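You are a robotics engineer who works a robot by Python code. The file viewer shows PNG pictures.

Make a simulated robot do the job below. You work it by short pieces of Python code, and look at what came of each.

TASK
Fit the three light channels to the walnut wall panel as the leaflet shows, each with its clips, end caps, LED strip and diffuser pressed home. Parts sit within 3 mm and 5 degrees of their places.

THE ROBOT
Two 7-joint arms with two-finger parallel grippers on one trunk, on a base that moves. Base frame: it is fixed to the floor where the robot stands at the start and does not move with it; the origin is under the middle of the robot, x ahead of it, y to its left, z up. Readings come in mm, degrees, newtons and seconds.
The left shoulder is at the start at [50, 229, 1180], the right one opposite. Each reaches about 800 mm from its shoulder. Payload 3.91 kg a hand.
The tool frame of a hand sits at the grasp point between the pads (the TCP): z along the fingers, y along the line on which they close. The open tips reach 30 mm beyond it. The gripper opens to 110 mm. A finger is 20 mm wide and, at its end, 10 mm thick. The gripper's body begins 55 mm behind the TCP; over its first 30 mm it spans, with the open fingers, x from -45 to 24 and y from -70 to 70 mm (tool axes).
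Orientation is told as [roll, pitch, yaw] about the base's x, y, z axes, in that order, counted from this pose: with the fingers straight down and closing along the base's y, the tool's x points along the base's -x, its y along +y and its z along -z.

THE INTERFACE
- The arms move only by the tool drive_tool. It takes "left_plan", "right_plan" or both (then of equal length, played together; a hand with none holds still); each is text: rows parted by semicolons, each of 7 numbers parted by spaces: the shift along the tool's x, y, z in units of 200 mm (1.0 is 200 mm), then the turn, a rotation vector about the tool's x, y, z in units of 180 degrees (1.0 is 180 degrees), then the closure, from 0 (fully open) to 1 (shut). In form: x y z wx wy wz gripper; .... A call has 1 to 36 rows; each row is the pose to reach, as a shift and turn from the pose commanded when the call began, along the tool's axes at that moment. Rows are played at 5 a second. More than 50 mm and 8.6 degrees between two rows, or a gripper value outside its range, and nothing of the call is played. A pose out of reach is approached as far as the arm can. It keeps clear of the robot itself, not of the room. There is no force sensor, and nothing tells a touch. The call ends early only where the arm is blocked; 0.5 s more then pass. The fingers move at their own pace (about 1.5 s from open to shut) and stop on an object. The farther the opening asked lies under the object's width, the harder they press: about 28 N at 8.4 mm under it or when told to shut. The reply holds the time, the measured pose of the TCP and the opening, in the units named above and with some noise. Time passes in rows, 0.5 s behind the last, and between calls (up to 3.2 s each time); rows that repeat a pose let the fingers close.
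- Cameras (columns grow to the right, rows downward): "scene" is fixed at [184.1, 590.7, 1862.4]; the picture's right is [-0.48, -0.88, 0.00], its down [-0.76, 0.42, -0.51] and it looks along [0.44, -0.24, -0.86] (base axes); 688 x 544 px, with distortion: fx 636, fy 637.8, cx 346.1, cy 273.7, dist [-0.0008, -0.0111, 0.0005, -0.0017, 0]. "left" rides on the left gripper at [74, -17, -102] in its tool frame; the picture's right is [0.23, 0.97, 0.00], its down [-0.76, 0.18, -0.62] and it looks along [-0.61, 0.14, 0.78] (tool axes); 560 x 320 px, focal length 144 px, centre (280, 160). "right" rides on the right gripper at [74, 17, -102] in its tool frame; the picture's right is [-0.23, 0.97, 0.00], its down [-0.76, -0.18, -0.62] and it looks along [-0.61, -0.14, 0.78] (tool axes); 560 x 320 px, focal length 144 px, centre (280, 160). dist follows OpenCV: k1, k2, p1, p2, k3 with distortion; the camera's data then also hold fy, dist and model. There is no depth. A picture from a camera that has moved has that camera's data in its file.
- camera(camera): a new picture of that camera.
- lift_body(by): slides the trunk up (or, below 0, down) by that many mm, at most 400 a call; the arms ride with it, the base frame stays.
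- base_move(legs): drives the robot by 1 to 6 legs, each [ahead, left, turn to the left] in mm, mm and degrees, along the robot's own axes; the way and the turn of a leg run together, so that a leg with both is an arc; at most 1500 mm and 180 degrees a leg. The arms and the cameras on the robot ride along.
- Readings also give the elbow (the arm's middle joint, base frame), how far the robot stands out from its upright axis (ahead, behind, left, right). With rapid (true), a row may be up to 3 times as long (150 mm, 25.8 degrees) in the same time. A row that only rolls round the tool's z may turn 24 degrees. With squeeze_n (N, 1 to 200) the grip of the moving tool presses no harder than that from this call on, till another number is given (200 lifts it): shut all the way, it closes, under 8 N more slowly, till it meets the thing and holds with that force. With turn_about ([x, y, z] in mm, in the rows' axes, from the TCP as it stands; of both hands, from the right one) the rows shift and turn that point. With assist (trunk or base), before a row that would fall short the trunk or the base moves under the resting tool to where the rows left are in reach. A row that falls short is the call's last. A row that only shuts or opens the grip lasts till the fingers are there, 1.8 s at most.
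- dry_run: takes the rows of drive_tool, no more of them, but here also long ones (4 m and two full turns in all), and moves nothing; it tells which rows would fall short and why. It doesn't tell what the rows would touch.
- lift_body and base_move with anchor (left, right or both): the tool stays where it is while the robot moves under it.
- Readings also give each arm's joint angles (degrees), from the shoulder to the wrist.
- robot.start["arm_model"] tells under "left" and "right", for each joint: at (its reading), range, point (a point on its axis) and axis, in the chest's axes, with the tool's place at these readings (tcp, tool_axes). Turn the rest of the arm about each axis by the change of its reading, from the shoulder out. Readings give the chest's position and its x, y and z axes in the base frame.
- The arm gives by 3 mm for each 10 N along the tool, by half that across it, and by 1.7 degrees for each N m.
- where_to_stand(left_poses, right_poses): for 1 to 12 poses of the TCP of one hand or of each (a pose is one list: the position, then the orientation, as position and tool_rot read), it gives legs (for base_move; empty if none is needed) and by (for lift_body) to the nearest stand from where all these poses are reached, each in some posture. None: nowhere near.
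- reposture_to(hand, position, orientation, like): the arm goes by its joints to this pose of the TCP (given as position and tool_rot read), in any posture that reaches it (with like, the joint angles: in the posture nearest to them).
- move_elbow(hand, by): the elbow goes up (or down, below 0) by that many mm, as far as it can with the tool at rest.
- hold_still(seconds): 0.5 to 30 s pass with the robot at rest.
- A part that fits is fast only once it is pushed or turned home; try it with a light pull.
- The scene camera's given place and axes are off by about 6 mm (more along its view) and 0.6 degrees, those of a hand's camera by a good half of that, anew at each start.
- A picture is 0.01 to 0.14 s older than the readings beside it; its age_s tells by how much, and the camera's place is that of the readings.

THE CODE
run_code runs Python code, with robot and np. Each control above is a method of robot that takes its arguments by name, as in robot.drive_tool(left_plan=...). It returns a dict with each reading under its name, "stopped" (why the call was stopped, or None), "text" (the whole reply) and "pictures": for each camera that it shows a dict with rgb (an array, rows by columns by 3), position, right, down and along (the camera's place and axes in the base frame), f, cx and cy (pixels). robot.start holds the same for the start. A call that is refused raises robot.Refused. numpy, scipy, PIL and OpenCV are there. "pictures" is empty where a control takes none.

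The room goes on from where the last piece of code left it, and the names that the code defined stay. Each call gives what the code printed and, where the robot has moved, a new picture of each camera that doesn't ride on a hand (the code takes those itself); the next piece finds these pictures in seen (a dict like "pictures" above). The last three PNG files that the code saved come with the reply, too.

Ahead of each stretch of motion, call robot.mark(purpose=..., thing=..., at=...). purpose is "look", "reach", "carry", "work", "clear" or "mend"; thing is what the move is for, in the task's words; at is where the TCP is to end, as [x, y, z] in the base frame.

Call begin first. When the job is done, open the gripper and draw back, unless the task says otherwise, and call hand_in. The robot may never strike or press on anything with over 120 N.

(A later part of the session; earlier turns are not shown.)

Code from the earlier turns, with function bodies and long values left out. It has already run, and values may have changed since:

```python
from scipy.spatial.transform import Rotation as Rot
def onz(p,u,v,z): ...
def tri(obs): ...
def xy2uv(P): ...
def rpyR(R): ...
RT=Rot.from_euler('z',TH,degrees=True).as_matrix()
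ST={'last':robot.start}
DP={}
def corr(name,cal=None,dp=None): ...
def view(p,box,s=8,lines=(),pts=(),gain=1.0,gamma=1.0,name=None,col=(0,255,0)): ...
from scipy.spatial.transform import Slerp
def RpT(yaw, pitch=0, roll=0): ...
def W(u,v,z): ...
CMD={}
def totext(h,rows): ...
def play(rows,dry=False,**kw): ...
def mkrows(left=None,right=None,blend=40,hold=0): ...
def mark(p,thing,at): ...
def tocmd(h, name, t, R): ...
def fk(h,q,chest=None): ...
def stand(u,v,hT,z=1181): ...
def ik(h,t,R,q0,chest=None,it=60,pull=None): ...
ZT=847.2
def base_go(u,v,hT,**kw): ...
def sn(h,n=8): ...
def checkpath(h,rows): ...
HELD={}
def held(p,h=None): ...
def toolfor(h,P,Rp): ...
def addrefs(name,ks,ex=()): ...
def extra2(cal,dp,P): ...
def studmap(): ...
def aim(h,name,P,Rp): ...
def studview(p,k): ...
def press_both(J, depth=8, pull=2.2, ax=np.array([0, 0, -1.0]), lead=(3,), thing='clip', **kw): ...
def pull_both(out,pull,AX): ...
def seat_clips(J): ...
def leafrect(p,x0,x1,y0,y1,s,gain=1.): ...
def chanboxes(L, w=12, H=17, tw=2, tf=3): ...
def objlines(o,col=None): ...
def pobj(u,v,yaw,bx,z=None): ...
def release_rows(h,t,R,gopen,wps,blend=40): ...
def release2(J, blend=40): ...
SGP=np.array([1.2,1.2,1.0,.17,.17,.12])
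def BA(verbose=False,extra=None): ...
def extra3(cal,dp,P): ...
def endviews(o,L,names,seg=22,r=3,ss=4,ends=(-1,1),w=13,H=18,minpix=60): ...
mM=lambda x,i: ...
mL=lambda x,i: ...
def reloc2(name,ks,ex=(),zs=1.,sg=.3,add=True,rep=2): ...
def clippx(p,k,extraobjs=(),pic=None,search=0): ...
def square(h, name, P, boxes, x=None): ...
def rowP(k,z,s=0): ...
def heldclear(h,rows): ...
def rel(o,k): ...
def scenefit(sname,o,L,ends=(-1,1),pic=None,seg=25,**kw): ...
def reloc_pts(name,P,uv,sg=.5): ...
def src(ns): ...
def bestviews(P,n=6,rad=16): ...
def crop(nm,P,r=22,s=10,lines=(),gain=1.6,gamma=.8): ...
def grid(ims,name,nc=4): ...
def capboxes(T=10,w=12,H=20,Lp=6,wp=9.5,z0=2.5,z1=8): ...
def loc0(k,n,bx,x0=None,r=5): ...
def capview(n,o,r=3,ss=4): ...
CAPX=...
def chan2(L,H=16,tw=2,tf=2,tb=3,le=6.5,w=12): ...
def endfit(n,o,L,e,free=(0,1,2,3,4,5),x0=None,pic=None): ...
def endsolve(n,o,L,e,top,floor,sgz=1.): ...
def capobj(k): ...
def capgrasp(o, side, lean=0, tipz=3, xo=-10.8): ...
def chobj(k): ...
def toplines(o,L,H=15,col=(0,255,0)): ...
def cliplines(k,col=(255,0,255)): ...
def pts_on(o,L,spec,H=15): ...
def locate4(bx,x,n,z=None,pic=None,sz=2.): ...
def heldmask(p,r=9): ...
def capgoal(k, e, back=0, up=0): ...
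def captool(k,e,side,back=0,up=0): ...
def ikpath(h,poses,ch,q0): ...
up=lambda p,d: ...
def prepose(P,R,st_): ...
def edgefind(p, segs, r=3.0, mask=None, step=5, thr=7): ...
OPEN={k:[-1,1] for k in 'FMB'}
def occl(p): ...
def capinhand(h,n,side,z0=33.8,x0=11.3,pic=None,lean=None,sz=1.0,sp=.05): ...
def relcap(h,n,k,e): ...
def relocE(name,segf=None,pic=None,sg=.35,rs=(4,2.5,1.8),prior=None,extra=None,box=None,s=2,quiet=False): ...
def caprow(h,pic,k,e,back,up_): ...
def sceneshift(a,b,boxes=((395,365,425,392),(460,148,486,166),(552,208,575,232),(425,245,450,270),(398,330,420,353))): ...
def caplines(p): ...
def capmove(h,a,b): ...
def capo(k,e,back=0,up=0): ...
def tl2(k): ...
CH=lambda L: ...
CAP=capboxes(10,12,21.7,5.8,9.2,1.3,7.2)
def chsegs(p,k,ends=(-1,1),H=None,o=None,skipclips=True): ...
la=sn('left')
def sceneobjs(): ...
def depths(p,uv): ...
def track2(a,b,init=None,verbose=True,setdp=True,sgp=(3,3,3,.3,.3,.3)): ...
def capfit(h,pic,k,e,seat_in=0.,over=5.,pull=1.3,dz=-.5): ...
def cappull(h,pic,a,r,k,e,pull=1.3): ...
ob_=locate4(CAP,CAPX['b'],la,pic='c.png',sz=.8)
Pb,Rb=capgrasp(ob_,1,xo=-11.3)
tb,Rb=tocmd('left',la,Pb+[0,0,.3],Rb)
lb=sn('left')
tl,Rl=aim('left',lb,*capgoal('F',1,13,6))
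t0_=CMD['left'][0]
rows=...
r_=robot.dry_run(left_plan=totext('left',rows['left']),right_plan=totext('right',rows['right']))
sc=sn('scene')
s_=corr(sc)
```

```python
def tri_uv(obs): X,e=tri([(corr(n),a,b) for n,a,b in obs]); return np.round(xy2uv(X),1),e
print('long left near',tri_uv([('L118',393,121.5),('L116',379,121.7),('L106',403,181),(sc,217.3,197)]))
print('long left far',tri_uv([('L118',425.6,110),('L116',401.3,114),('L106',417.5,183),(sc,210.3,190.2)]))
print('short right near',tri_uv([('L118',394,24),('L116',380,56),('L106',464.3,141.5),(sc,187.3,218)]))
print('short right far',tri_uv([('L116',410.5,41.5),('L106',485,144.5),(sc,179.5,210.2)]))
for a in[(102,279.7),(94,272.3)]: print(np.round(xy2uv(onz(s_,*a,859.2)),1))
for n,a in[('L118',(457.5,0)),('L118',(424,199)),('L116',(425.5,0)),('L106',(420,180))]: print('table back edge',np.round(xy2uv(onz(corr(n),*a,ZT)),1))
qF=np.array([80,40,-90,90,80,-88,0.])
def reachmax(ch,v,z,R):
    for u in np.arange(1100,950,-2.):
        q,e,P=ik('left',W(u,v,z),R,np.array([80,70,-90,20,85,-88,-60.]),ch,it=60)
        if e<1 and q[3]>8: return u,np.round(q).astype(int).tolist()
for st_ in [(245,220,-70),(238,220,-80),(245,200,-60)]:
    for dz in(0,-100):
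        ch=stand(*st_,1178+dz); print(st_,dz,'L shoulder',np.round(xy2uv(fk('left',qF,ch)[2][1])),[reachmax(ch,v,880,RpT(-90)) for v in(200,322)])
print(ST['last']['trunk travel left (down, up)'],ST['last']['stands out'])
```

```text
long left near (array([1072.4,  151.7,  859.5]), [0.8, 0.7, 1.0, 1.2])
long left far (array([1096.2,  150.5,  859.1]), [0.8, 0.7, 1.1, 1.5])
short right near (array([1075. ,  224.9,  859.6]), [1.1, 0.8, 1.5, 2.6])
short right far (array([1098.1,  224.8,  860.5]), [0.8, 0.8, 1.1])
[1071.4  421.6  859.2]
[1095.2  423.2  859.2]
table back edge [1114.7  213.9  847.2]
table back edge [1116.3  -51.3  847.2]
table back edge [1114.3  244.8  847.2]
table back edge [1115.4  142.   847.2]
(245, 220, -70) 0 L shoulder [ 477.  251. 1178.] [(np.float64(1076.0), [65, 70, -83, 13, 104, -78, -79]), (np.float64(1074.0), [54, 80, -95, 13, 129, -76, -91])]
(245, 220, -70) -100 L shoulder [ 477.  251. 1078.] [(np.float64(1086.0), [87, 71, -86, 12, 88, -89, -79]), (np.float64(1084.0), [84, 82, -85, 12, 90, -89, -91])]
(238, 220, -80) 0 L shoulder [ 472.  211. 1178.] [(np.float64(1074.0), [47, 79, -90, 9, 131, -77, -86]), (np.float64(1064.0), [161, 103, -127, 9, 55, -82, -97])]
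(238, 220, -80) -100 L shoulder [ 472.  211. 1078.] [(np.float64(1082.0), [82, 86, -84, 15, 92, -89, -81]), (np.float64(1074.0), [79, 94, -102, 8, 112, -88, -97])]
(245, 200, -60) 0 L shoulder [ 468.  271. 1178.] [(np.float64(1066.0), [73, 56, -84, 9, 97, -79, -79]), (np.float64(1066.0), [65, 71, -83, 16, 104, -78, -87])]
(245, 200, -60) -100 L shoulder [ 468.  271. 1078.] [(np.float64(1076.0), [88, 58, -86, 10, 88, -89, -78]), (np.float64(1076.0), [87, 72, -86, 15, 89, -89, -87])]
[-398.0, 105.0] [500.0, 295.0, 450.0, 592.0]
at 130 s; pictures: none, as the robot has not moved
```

```python
ST2=(244,220,-70); ch=stand(*ST2,1178)
Pl,Rl=prepose(W(592,-180,950),RpT(-89.4),ST2); print(xy2uv(Pl),rpyR(RT.T@Rl))
q=np.array(ST['last']['left_joint angles'],float)
for a in np.linspace(0,1,8):
    q,e,_=ik('left',CMD['left'][0]*(1-a)+Pl*a,Slerp([0,1],Rot.from_matrix([CMD['left'][1],Rl]))(a).as_matrix(),q)
print(q.round(),e)
T=lambda u,v,z,y:(W(u,v,z),RpT(y))
ikpath('left',[('Fr',captool('F',1,1)),('mid',T(790,110,970,-30)),('e',capgrasp(capobj('e'),-1)),('mid',T(800,190,970,-30)),('Ml',captool('M',-1,-1)),('mid',T(830,230,970,0)),('f',capgrasp(capobj('f'),1)),('mid',T(760,130,970,-20)),('Mr',captool('M',1,1)),
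 ('mid',T(760,100,970,-40)),('strip s',T(876,369,888,-3)),('M',T(662,-134,912,-89)),('strip l',T(873,317,888,-3)),('B',T(735,-43,912,-89)),('strip m',T(870,265,888,-3)),('F',T(585,-10,912,-89)),('mid',T(800,250,980,-89)),('ds',T(1060,322,881,-90)),('mid',T(800,250,980,-89)),('M',T(662,-134,925,-89))],ch,q)
```

```text
[737.27908862 256.08227517 950.        ] [  0.           0.         -23.61027118]
[ 82.  41. -86.  93.  84. -89.  33.] 5.713344806366528e-08
   left Fr [ 587. -161.  911.] -89 [ 78  43 -88  97  81 -85  35] e 0 0 {'leaf': 182, 'wall': 333, 'low': 34}
   left mid [790. 110. 970.] -30 [ 79 104 -84 119  90 -84  55] e 0 0 {'leaf': 74, 'wall': 266, 'low': 93}
   left e [1021.  171.  880.] 27 [ 73  86 -96  54 103 -71  63] e 0 0 {'leaf': -5, 'wall': 36, 'low': 3}
   left mid [800. 190. 970.] -30 [ 77 119 -86 122  91 -81  43] e 0 0 {'leaf': 93, 'wall': 256, 'low': 93}
   left Ml [660. -23. 911.] -89 [ 75  72 -88 120  80 -82  29] e 0 0 {'leaf': 160, 'wall': 289, 'low': 34}
   left mid [830. 230. 970.] 0 [ 76 123 -87 117  93 -79  63] e 0 0 {'leaf': 75, 'wall': 240, 'low': 93}
   left f [1011.  382.  880.] 74 [  83  107 -113   54  110  -67   87] e 0 0 {'leaf': 149, 'wall': 46, 'low': 3}
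   left mid [760. 130. 970.] -20 [ 76 109 -83 127  90 -82  68] e 0 0 {'leaf': 105, 'wall': 301, 'low': 93}
   left Mr [ 663. -245.  911.] -89 [ 79  32 -85  65  82 -86  13] e 0 0 {'leaf': 156, 'wall': 366, 'low': 34}
   left mid [760. 100. 970.] -40 [ 76 102 -81 124  89 -84  52] e 0 0 {'leaf': 98, 'wall': 292, 'low': 93}
   left strip s [876. 369. 888.] -3 [  75  130 -106   99   96  -62   32] e 0 0 {'leaf': 180, 'wall': 194, 'low': 11}
   left M [ 662. -134.  912.] -89 [ 79  53 -88  97  82 -83  25] e 0 0 {'leaf': 158, 'wall': 308, 'low': 35}
   left strip l [873. 317. 888.] -3 [  71  125 -103  102   96  -60   42] e 0 0 {'leaf': 128, 'wall': 197, 'low': 11}
   left B [735. -43. 912.] -89 [ 74  73 -85 106  83 -81  15] e 0 0 {'leaf': 89, 'wall': 288, 'low': 35}
   left strip m [870. 265. 888.] -3 [ 67 119 -98 104  94 -60  50] e 0 0 {'leaf': 76, 'wall': 200, 'low': 11}
   left F [585. -10. 912.] -89 [ 70  66 -84 130  75 -86  46] e 0 0 {'leaf': 164, 'wall': 293, 'low': 35}
   left mid [800. 250. 980.] -89 [ 72 130 -85 124  95 -77 -26] e 0 0 {'leaf': 111, 'wall': 266, 'low': 103}
   left ds [1060.  322.  881.] -90 [  75   89 -115   32  126  -70  -84] e 0 0 {'leaf': 146, 'wall': 7, 'low': 4}
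   left mid [800. 250. 980.] -89 [ 78 130 -87 124  93 -81 -26] e 0 0 {'leaf': 111, 'wall': 266, 'low': 103}
   left M [ 662. -134.  925.] -89 [ 78  53 -85  97  82 -86  25] e 0 0 {'leaf': 161, 'wall': 308, 'low': 48}
at 130 s; pictures: none, as the robot has not moved
```

```python
Lw=[(W(u,v,0),W(u,v+40,0),c) for u,c in[(1115,(255,0,0)),(1135,(0,255,0)),(1155,(0,0,255))] for v in range(-1500,1500,40)]
def vis(p,L): return [l for l in L if min((l[0]-p['position'])@p['along'],(l[1]-p['position'])@p['along'])>50]
grid([view(s_,(130,350,250,470),6,gain=1.5),view(s_,(130,350,250,470),6,Lw,gain=1.5),view(corr('L139'),(280,40,420,160),6,gain=1.4),view(corr('L139'),(280,40,420,160),6,vis(corr('L139'),Lw),gain=1.4)],'a1.png',2)
grid([view(corr(n),(0,0,560,320),1.6,vis(corr(n),Lw)) for n in('L0','L1','R0','R1','L12','R105')],'a2.png',2)
```

```text
at 130 s; pictures: a1.png, a2.png
```

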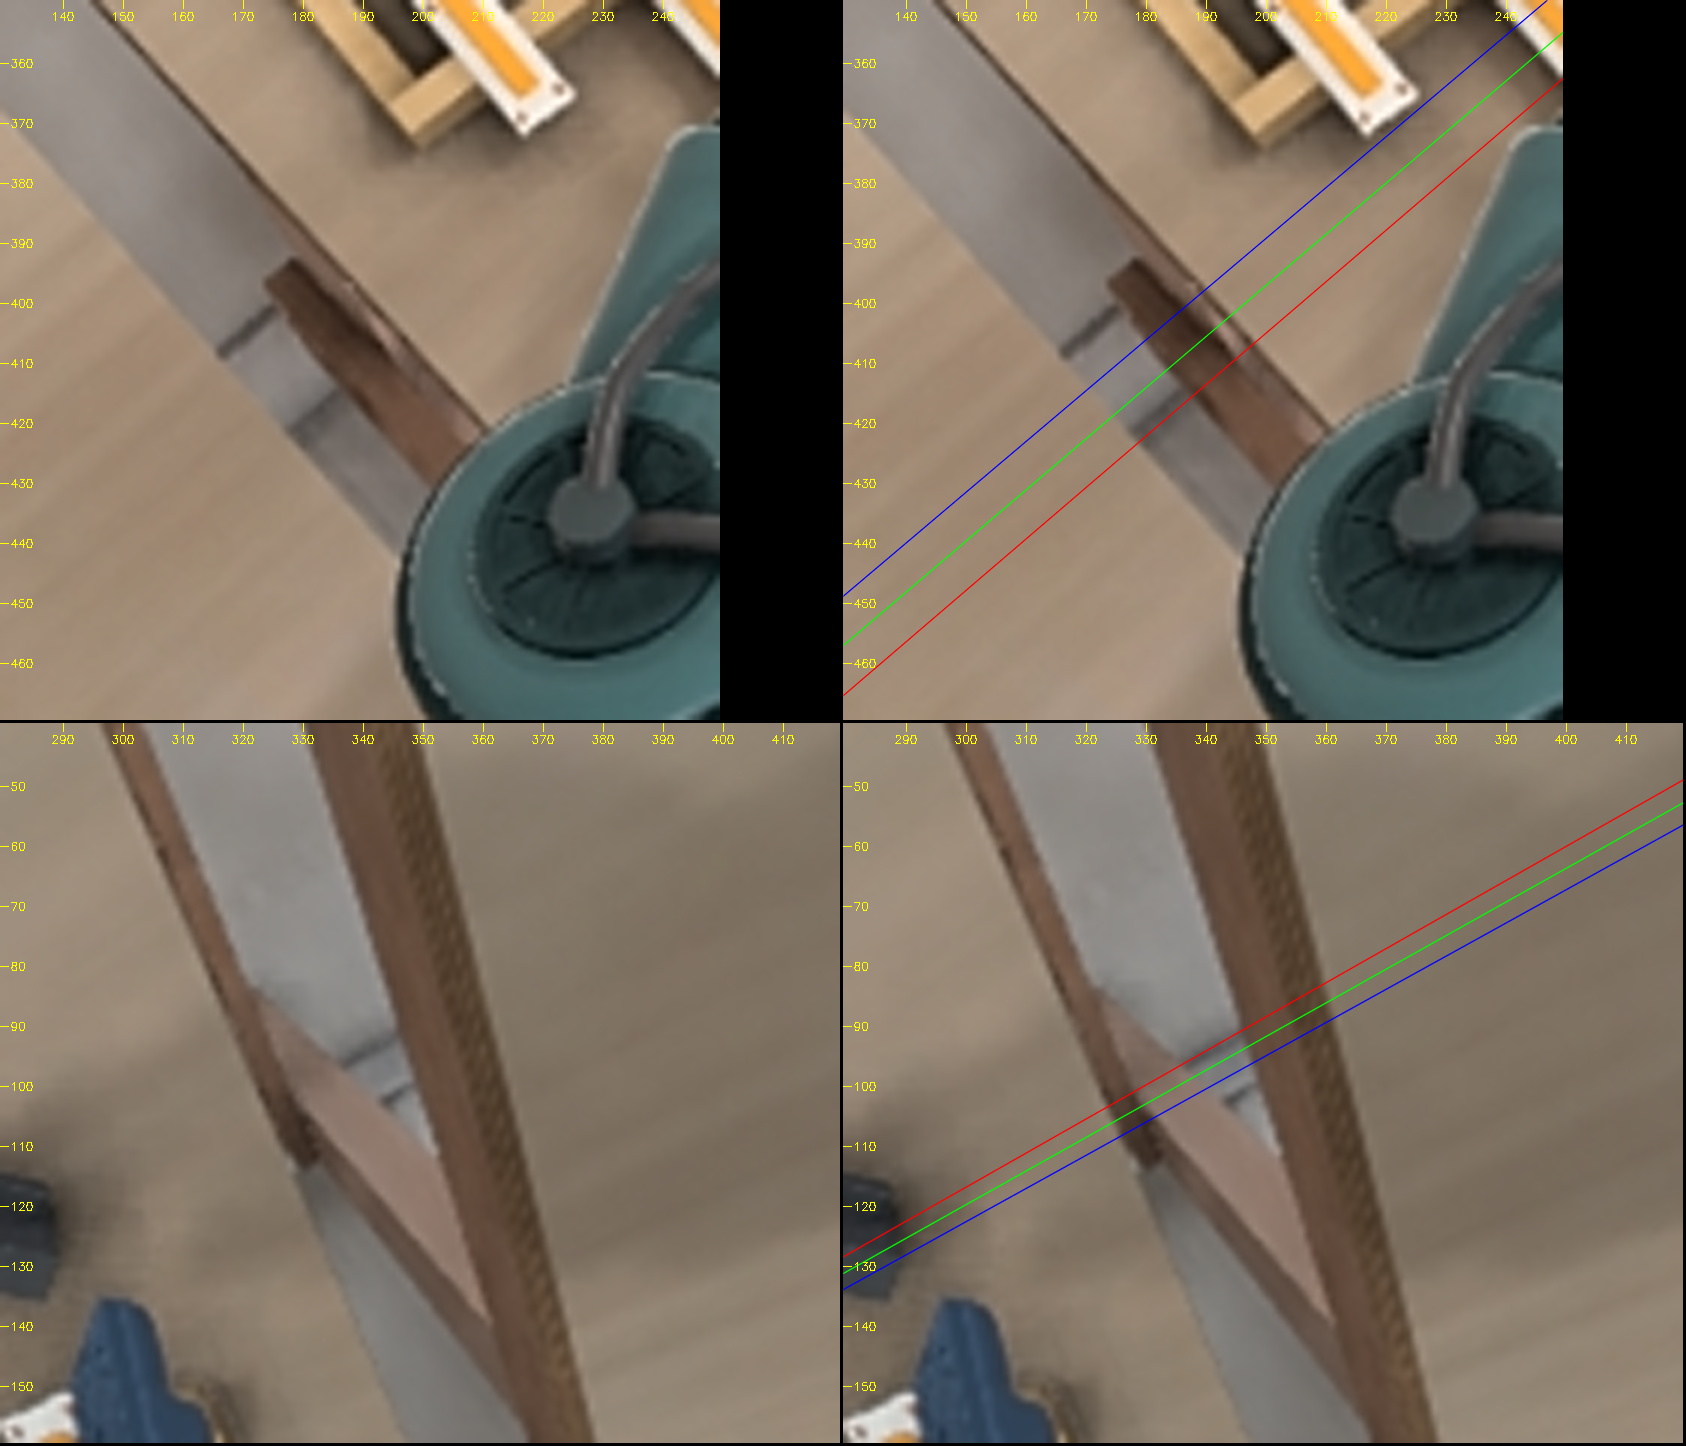

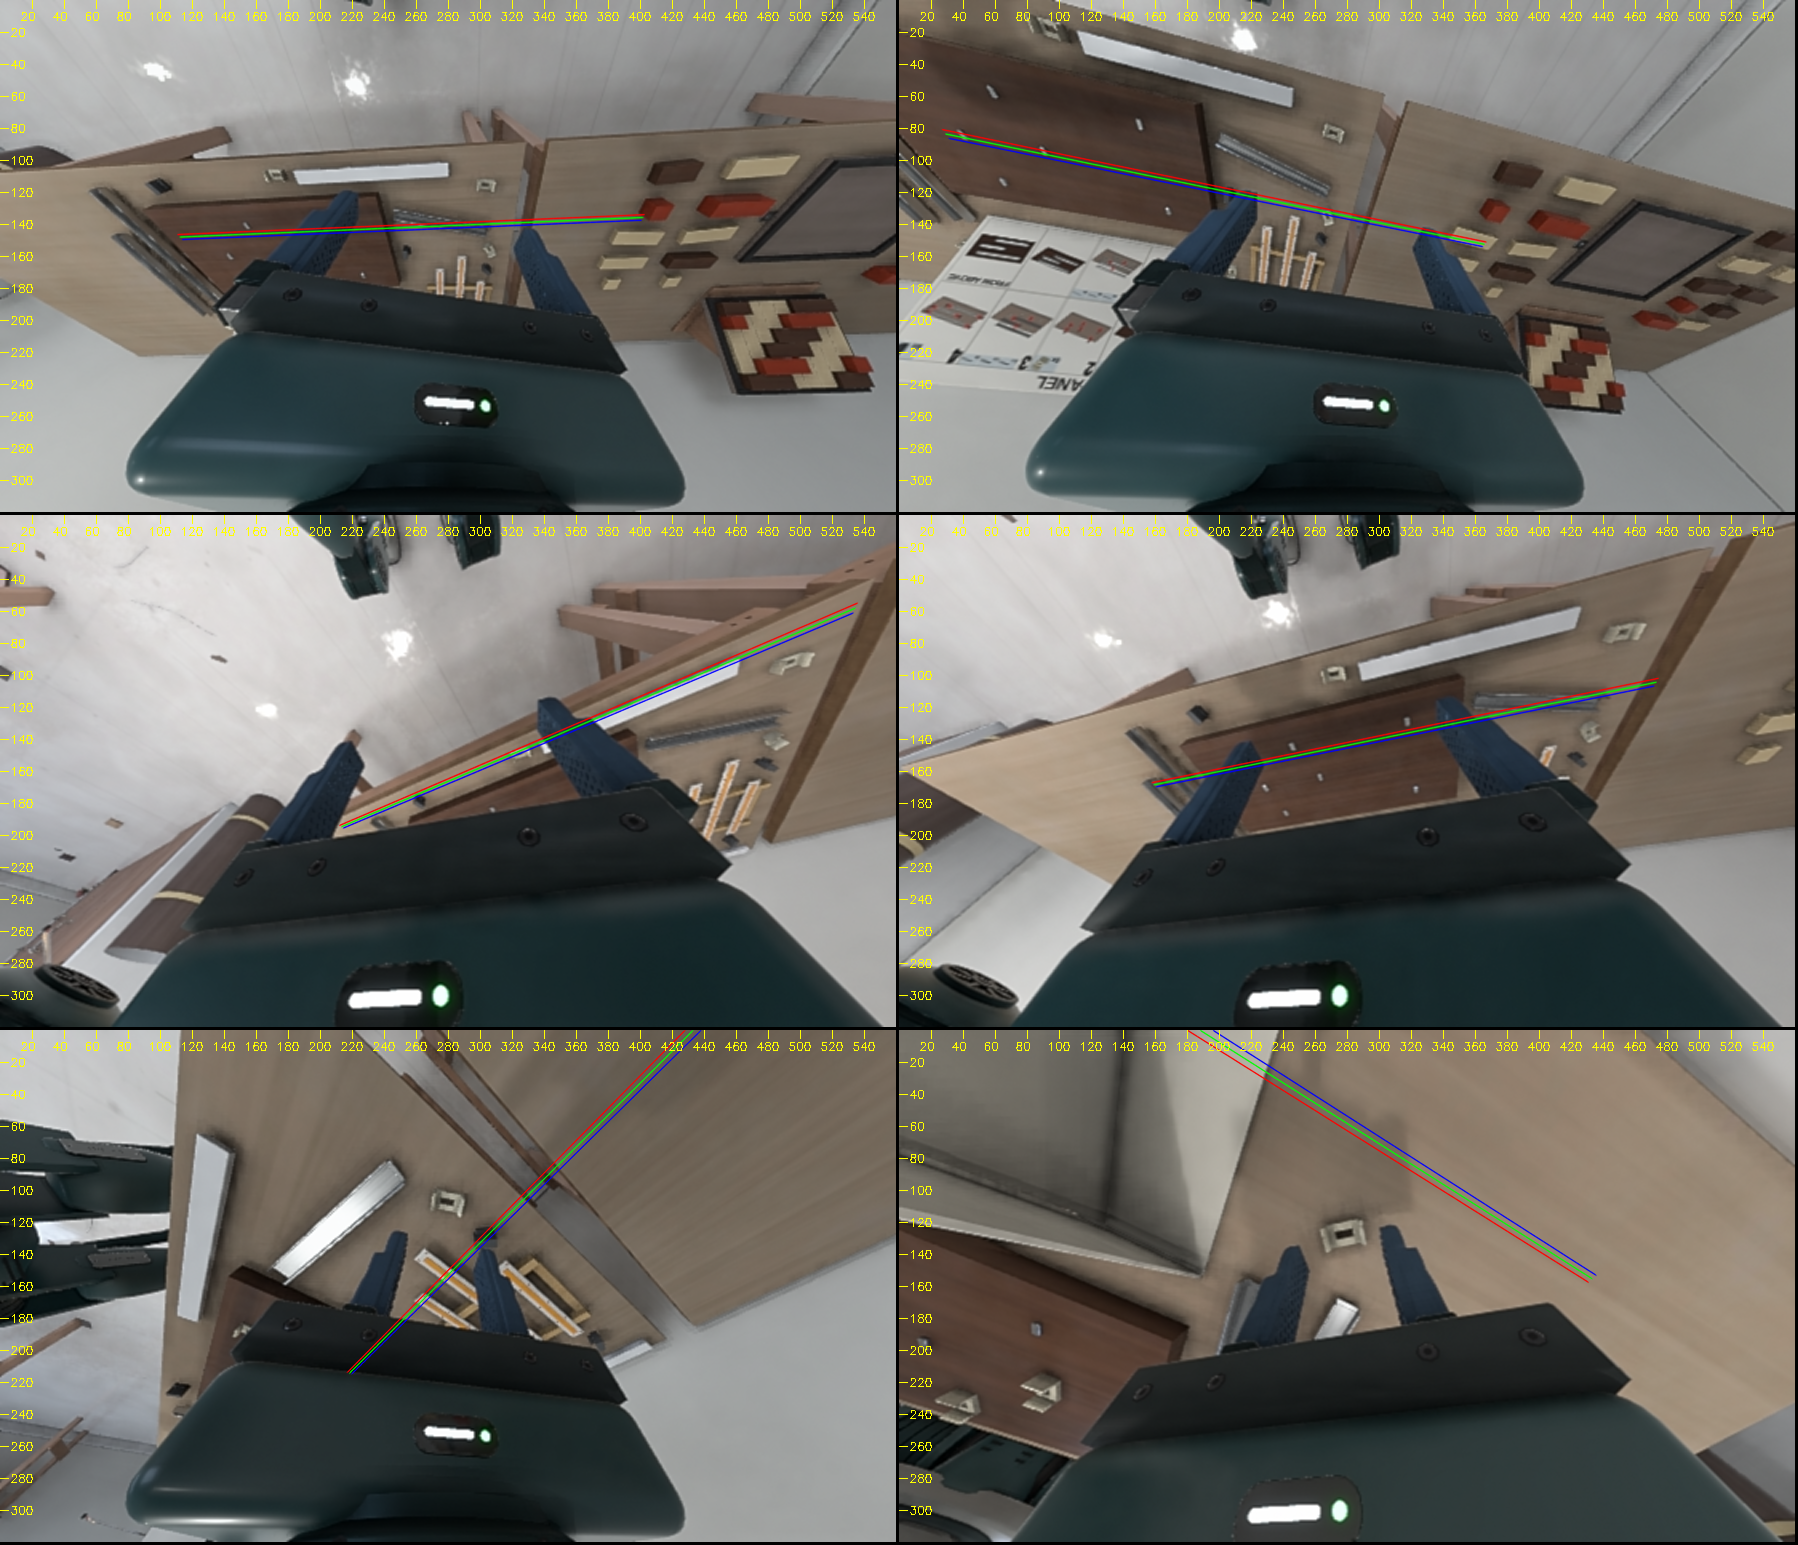

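```python
UW=1130
t0_=CMD['left'][0]; mark('carry','end cap',W(592,-180,950))
rows=mkrows(left=[(t0_+W(0,3,40),None,None,20),(Pl,Rl,None,35)],blend=25); play(rows)
base_go(*ST2)
la=sn('left'); sc=sn('scene')
relocE(la,pic='a.png',box=(100,0,500,200),s=4,prior=SGP*np.array([3,3,1,1,1,3]),rs=(7,4,2.5,1.8)); print(relcap('left',la,'F',1))
```

```text
left at [736.7 256.6 950.9] [  0.    0.  -23.4] meas-cmd [-0.6  0.5  0.9] [-0.   0.   0.2] gap 22.6 q [83.1, 40.8, -87.2, 93.3, 84.8, -88.6, 33.2] t 132.4
{"left joints allow a turn about the tool's z of": [200.0, -140.0]}
leg [-64.2 107.5 -65.8]
left uvz [ 585.3 -186.7  951. ] rpyT [  0.    0.2 -90.3] gap 22.6 q [83.1, 40.8, -87.2, 93.3, 84.8, -88.6, 33.1] elb [ 735.   73. 1146.]
right uvz [  16.2 -271.9 1000.8] rpyT [   0.    -0.2 -142. ] gap 39.7 q [82.3, 78.5, -79.2, 113.3, -90.3, 93.8, -74.3] elb [-214.  -80. 1171.]
t 135.8 stopped None base [179.6, 273.5, -55.0] chest [ 244.   220.2 1177.8] out [542.0, 295.0, 480.0, 592.0]
bias left [0. 0. 0.] [0. 0. 0.]
L173 tool [ 586.04 -184.91  950.67] [ -0.05  -0.01 -90.2 ] dp [-0.19  1.87  0.2  -0.13  0.04  0.14  0.24] {'Bw-1': (28, 0.09), 'Bw1': (29, 0.12), 'Fe1': (6, 0.04), 'Fw-1': (7, -0.03), 'Fw1': (8, -0.05), 'Me1': (6, -0.09), 'Mw-1': (19, -0.05), 'Mw1': (21, 0.02)}
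left cap: in -23.38 lat 1.32 up 40.65 rot [ 0.05  0.24 -0.8 ]
at 136 s; pictures: scene, a.png
```

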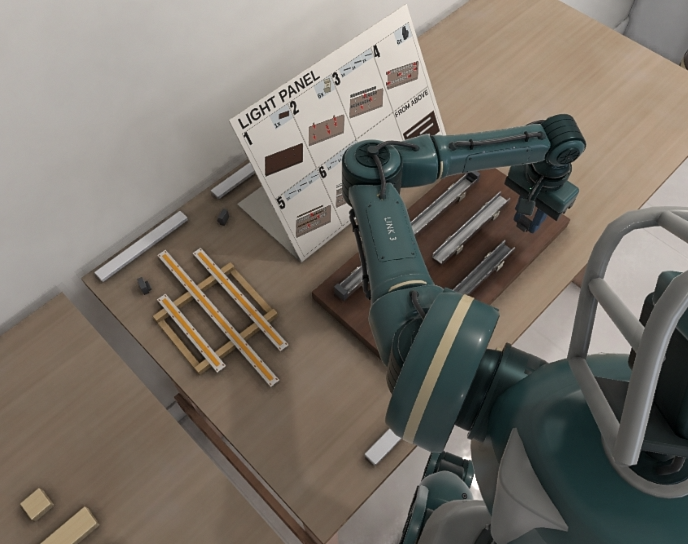

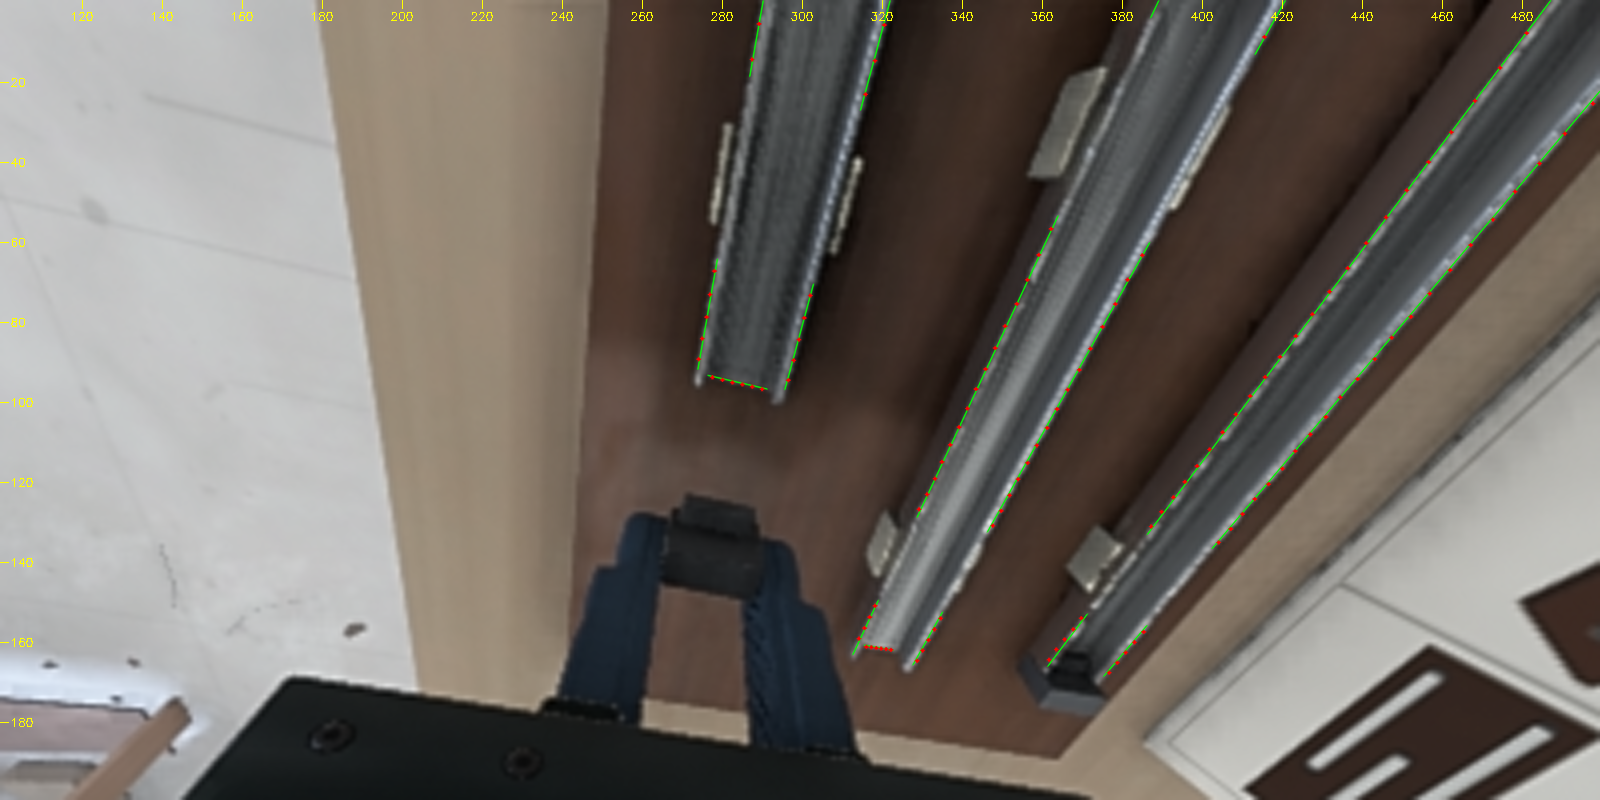

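```python
y_=capinhand('left',la,1,z0=33.0,lean=-.2,sz=.5); ti,Ri,_=HELD['left']; HELD['left']=(np.array([ti[0],(ti[1]+.1)/2,ti[2]]),Ri,CAP)
tl,Rl=aim('left',la,*capgoal('F',1,12,4)); mark('carry','end cap',tl)
play(mkrows(left=[(tl,Rl,None,16)])); lb=sn('left'); DP[lb]=DP[la].copy(); relocE(lb,prior=SGP*np.array([2,2,1,1,1,2])); print(relcap('left',lb,'F',1))
lc,r=capfit('left',lb,'F',1,seat_in=-.8)
if abs(r[0]+.8)<2 and abs(r[1])<1.2: ld,d=cappull('left',lb,lc,r,'F',1,1.2)
grid([view(corr(n),(245,100,305,165),10,gain=2,gamma=.85) for n in(lb,lc,ld)],'a.png',3)
```

```text
fit [11.01  0.   33.37 -0.21] rms 5.44 it 0
left at [ 587.  -173.9  913.7] [  0.    0.1 -89.9] meas-cmd [-0.2  0.8 -0.9] [-0.2  0.  -0.4] gap 22.6 q [79.2, 42.3, -88.5, 95.2, 81.6, -85.1, 34.3] t 136.8
{"left joints allow a turn about the tool's z of": [200.0, -140.0]}
bias left [-0.31  0.64 -1.13] [-0.2   0.06 -0.33]
L175 tool [ 587.02 -172.33  914.45] [ -0.03   0.06 -89.67] dp [ 0.15  1.74  0.95 -0.08  0.02  0.21  0.23] {'Bw-1': (29, 0.02), 'Bw1': (28, 0.18), 'Fe1': (5, 0.02), 'Fw-1': (8, 0.01), 'Fw1': (9, -0.06), 'Me1': (4, -0.03), 'Mw-1': (17, -0.02), 'Mw1': (21, -0.02)}
left cap: in -11.59 lat -0.07 up 3.60 rot [ 0.03  0.15 -0.27]
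left at [ 585.9 -161.8  910.7] [  0.2   0.1 -89.5] meas-cmd [-1.1 -2.8  0.2] [-0.4 -0.1 -0.2] gap 22.6 q [78.5, 44.3, -88.6, 98.5, 80.7, -84.7, 36.1] t 138.4
{"left joints allow a turn about the tool's z of": [210.0, -140.0]}
bias left [-0.84 -3.54  0.23] [-0.44 -0.05 -0.22]
 track L175 -> L176 n 130 med 0.18 moved [-0.07 11.35 -3.49] cmd [-0.2  15.7  -4.13] rot [-0.08 -0.08  0.49]
left cap: in -0.28 lat -0.06 up 0.10 rot [-0.04  0.23  0.22]
overdrive 4.5 mm
left at [ 585.9 -162.1  910.3] [  0.1   0.7 -89.5] meas-cmd [-1.1  2.6 -0.6] [ 0.2 -0.  -0.2] gap 22.6 q [78.5, 43.7, -88.6, 97.5, 81.2, -85.2, 35.6] t 139.1
{"left joints allow a turn about the tool's z of": [200.0, -140.0]}
bias left [-0.96  2.5  -1.17] [ 0.18 -0.01 -0.17]
 track L176 -> L177 n 125 med 0.06 moved [ 0.11 -0.51 -0.34] cmd [ 0.06 -5.68  0.4 ] rot [0.65 0.07 0.06]
PULL: cap moved in/lat/up [-0.13 -0.06 -0.21]
at 139 s; pictures: scene, a.png
```

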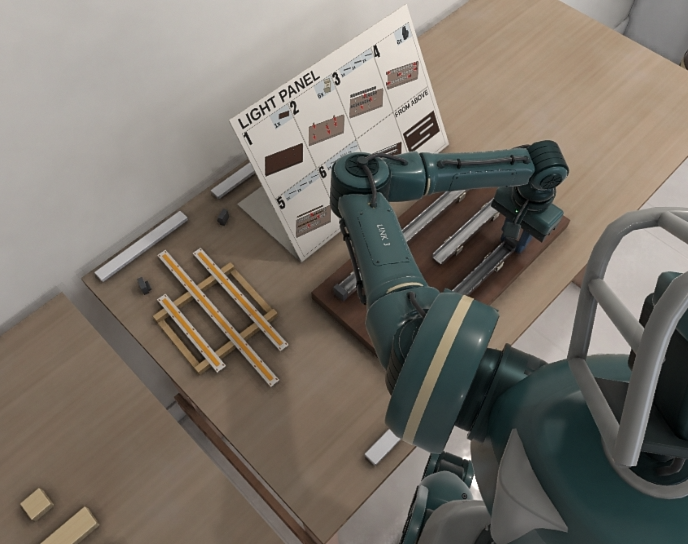

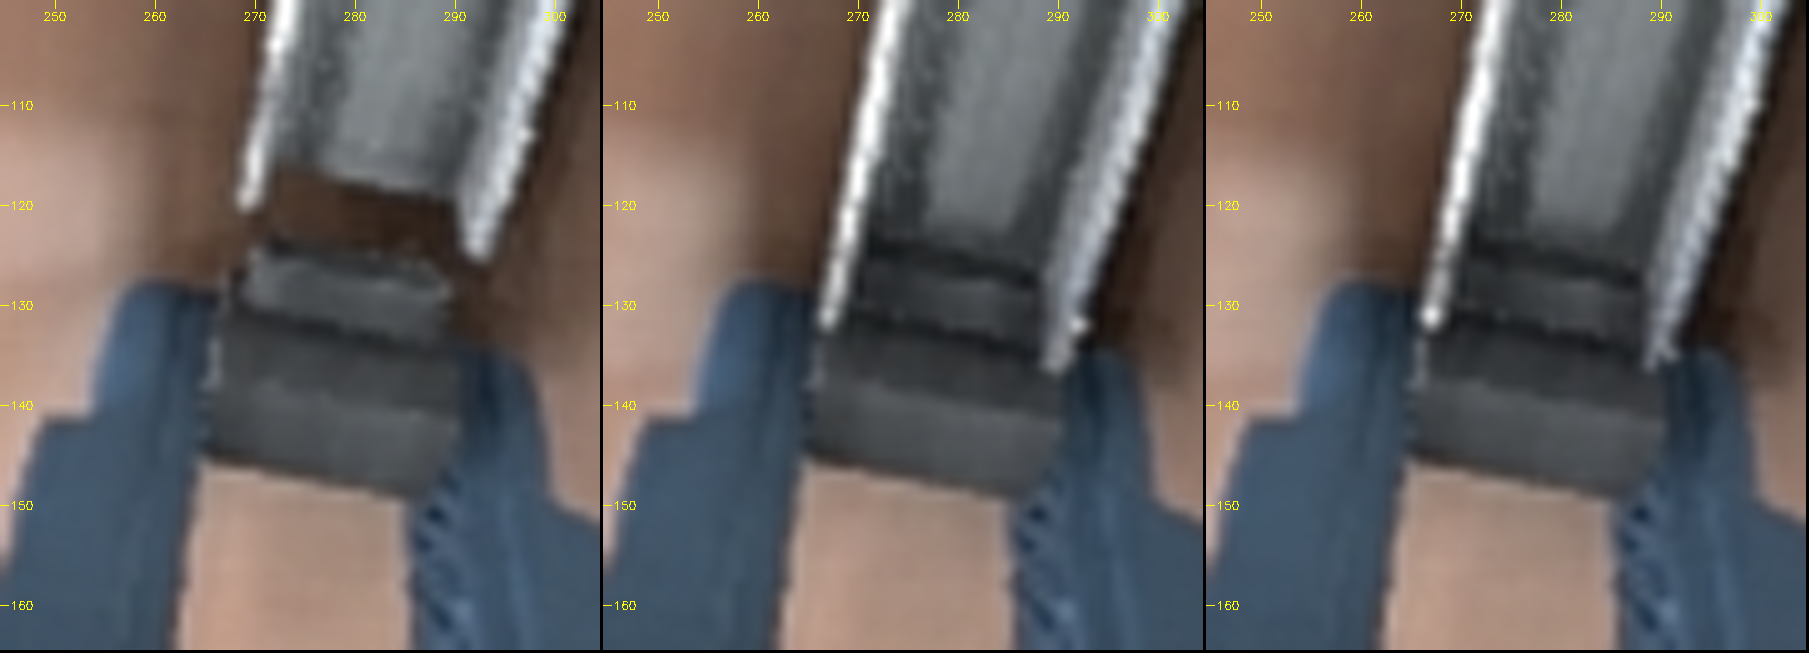

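```python
tl,Rl,_=caprow('left',lb,'F',1,-r[0],r[2]-.2)
Pf,Rf=capgrasp(capobj('f'),-1,xo=-11.3)
wl=[(tl+[0,0,40],Rl,40,20),(W(775,170,965),RpT(-97),38),(Pf+W(-25,-22,66),Rf,36),(Pf+[0,0,32],Rf,36,25)]
rows=release2({'left':(tl,Rl,40,wl)},blend=40); checkpath('left',rows['left']); print(len(rows['left']))
r_=robot.dry_run(left_plan=totext('left',rows['left'])); print(r_['text'])
if 'every row' in r_['text']:
    mark('reach','end cap',Pf+[0,0,32]); play(rows); HELD['left']=None; OPEN['F']=[]
    la=sn('left'); sc=sn('scene'); of=locate4(CAP,CAPX['f'],la,pic='c.png',sz=.8)
    view(corr(la),(0,0,560,320),3,objlines(of),name='a.png',gain=1.2)
```

```text
left path clearance {'leaf': 63, 'wall': 59, 'low': 34} ik err 0.0 q end [  87.  112. -106.   57.  102.  -74.  -92.]
22
every row is in reach
left at [1013.7  384.   910.2] [   0.     0.1 -106.2] meas-cmd [ 2.3  1.9 -2. ] [ 0.1 -0.  -0.2] gap 36.9 q [86.3, 111.0, -106.9, 55.4, 103.0, -74.1, -92.8] t 144.8
{"left joints allow a turn about the tool's z of": [80.0, -270.0]}
bias left [ 2.12  1.53 -2.42] [ 0.11 -0.04 -0.2 ]
fit [1009.16  370.1  -107.27   -0.13] rms 6.45 it 1
at 145 s; pictures: scene, c.png, a.png
```

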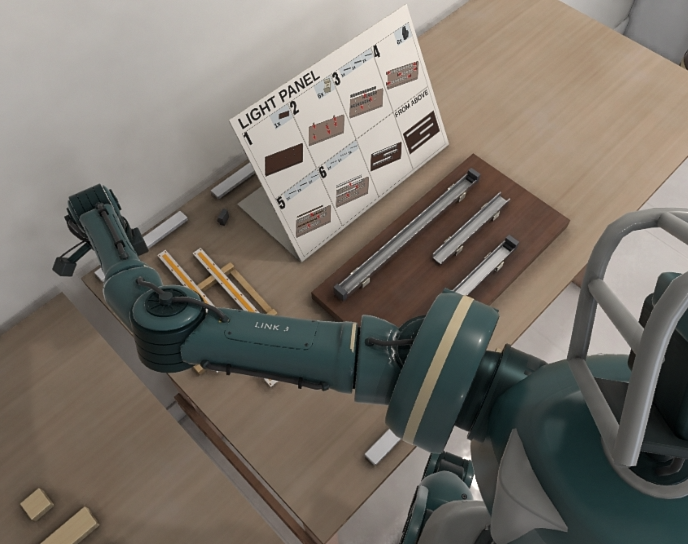

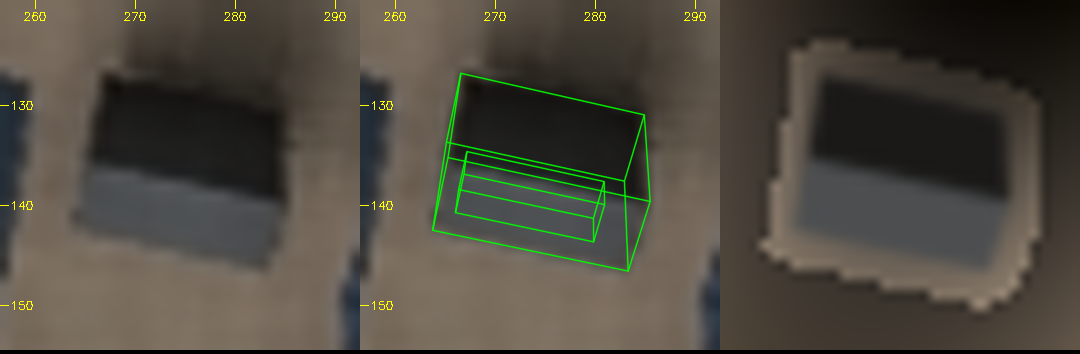

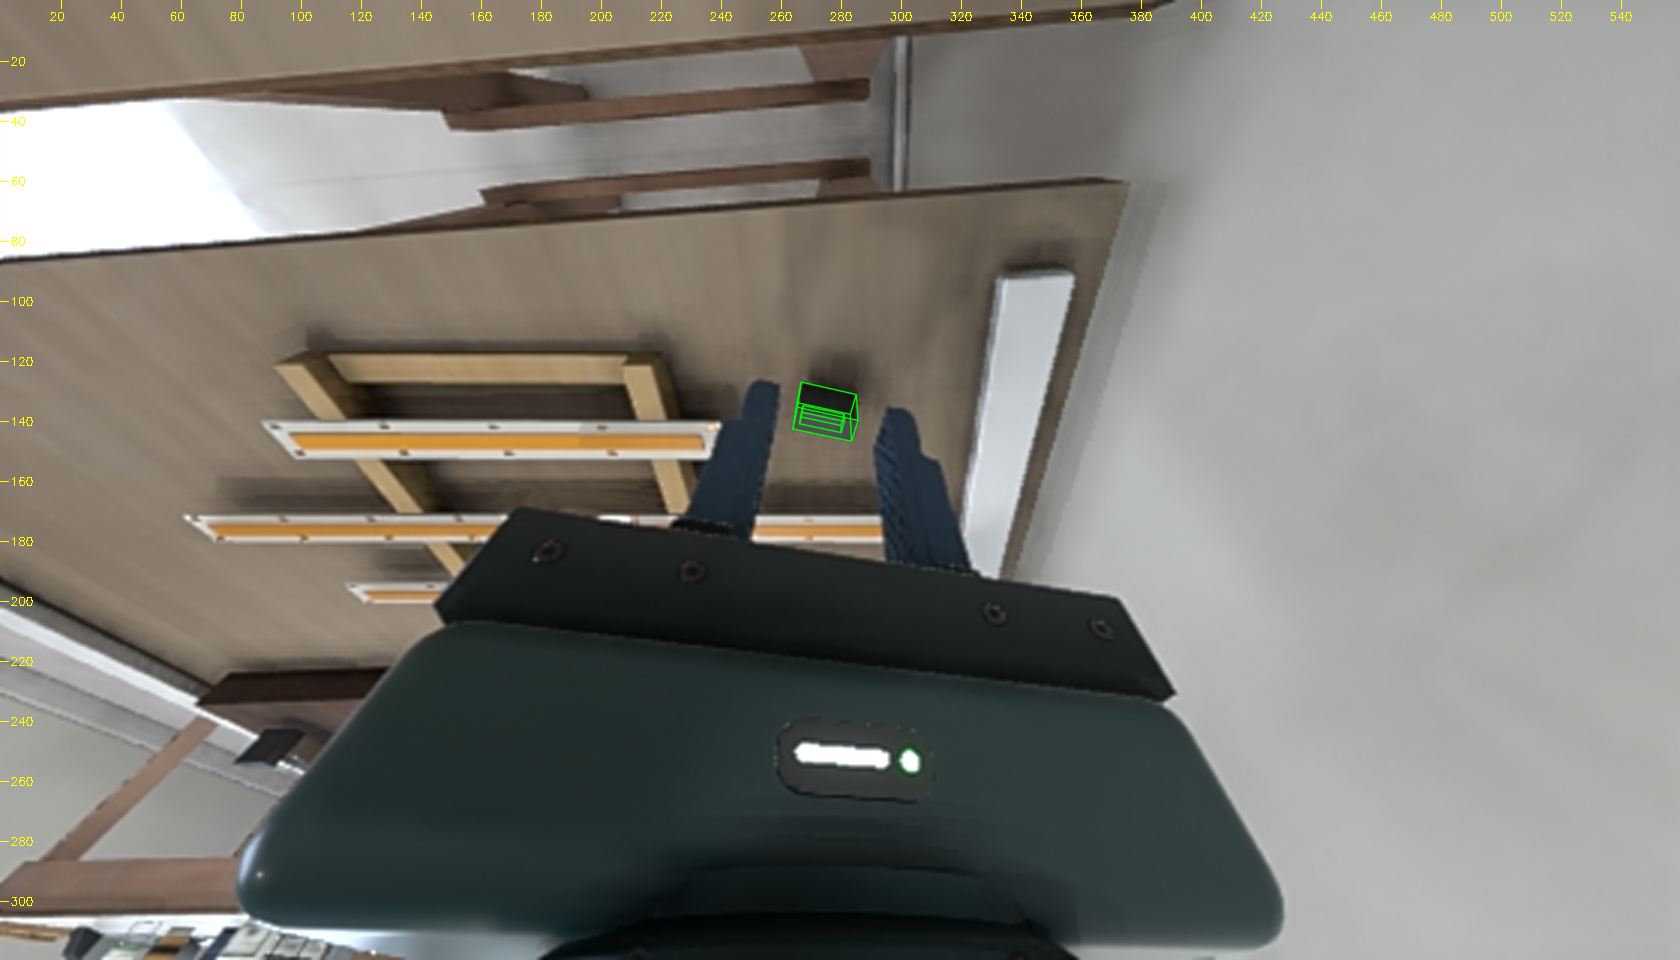

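```python
p=corr(la)
for a in[(296.8,40),(299.5,40),(302,40)]:
    print([np.round(xy2uv(onz(p,*a,z)))[0] for z in(0,80,100)])
Pf,Rf=capgrasp(of,-1,xo=-11.5); tf_,Rf=tocmd('left',la,Pf,Rf)
mark('reach','end cap',Pf)
rows=mkrows(left=[(tf_+[0,0,20],Rf,36,20),(tf_,Rf,36,12)],blend=8); rows['left']+=[(tf_,Rf,12)]; play(rows)
lb=sn('left'); capinhand('left',lb,-1,z0=33.1,pic='c.png',sz=.6)
P_,R_=toolfor('left',*capgoal('M',-1,16,6)); tl=P_+W(.5,-1.8,0); Rl=R_; t0_=CMD['left'][0]
rows=mkrows(left=[(t0_+[0,0,30],None,None,18),(t0_+W(-25,-20,72),None,None,35),(W(775,195,955),RpT(-97),None),(tl+W(12,22,34),Rl,None,45),(tl,Rl,None,16)],blend=30)
w=checkpath('left',rows['left']); print([np.round(xy2uv(r_[0])).tolist() for r_ in rows['left']])
if w['leaf']>40 and abs(HELD['left'][0][0]+11.3)<1.5:
    mark('carry','end cap',tl); play(rows); la=sn('left')
    relocE(la,pic='a.png',box=(130,0,480,220),s=4,prior=SGP*np.array([2,2,1,1,1,2])); print(relcap('left',la,'M',-1))
```

```text
[np.float64(1118.0), np.float64(1111.0), np.float64(1109.0)]
[np.float64(1133.0), np.float64(1124.0), np.float64(1122.0)]
[np.float64(1146.0), np.float64(1136.0), np.float64(1134.0)]
left at [1011.2  379.9  882.4] [   0.1    0.1 -107. ] meas-cmd [ 0.7  0.4 -0.1] [ 0.2 -0.2  0.1] gap 22.6 q [88.6, 109.6, -114.4, 54.7, 105.9, -69.5, -93.8] t 146.4
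{"left joints allow a turn about the tool's z of": [70.0, -270.0]}
bias left [ 1.13  0.31 -0.27] [ 0.14 -0.15  0.12]
fit [-10.     0.    33.    -0.05] rms 4.20 it 0
left path clearance {'leaf': 74, 'wall': 60, 'low': 15} ik err 0.0 q end [ 74.  77. -87. 124.  80. -82.  29.]
[[1010.0, 380.0, 892.0], [1010.0, 379.0, 909.0], [997.0, 369.0, 935.0], [974.0, 351.0, 954.0], [940.0, 324.0, 955.0], [907.0, 298.0, 955.0], [873.0, 272.0, 955.0], [839.0, 245.0, 955.0], [806.0, 219.0, 955.0], [775.0, 190.0, 955.0], [752.0, 154.0, 954.0], [731.0, 116.0, 953.0], [710.0, 79.0, 952.0], [689.0, 42.0, 951.0], [672.0, 11.0, 945.0], [667.0, 2.0, 934.0], [663.0, -6.0, 922.0], [661.0, -10.0, 917.0]]
left at [660.4  -9.  915.9] [ -0.3   0.  -89.5] meas-cmd [-0.3  0.8 -0.6] [-0.1  0.3 -0.1] gap 22.6 q [74.6, 76.6, -88.3, 123.7, 79.8, -80.8, 29.2] t 150.5
{"left joints allow a turn about the tool's z of": [200.0, -140.0]}
bias left [-0.28  0.28 -1.36] [-0.04  0.31 -0.1 ]
L181 tool [660.09  -9.45 916.44] [ -0.38  -0.04 -89.2 ] dp [-0.38 -0.    1.29 -0.05  0.06  0.3   0.24] {'Bw-1': (24, 0.01), 'Bw1': (28, 0.03), 'Fw-1': (27, -0.0), 'Fw1': (27, 0.01), 'Mw1': (5, -0.09)}
left cap: in -14.42 lat -0.36 up 5.95 rot [-0.38 -0.09  0.2 ]
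at 150 s; pictures: scene, c.png, a.png
```

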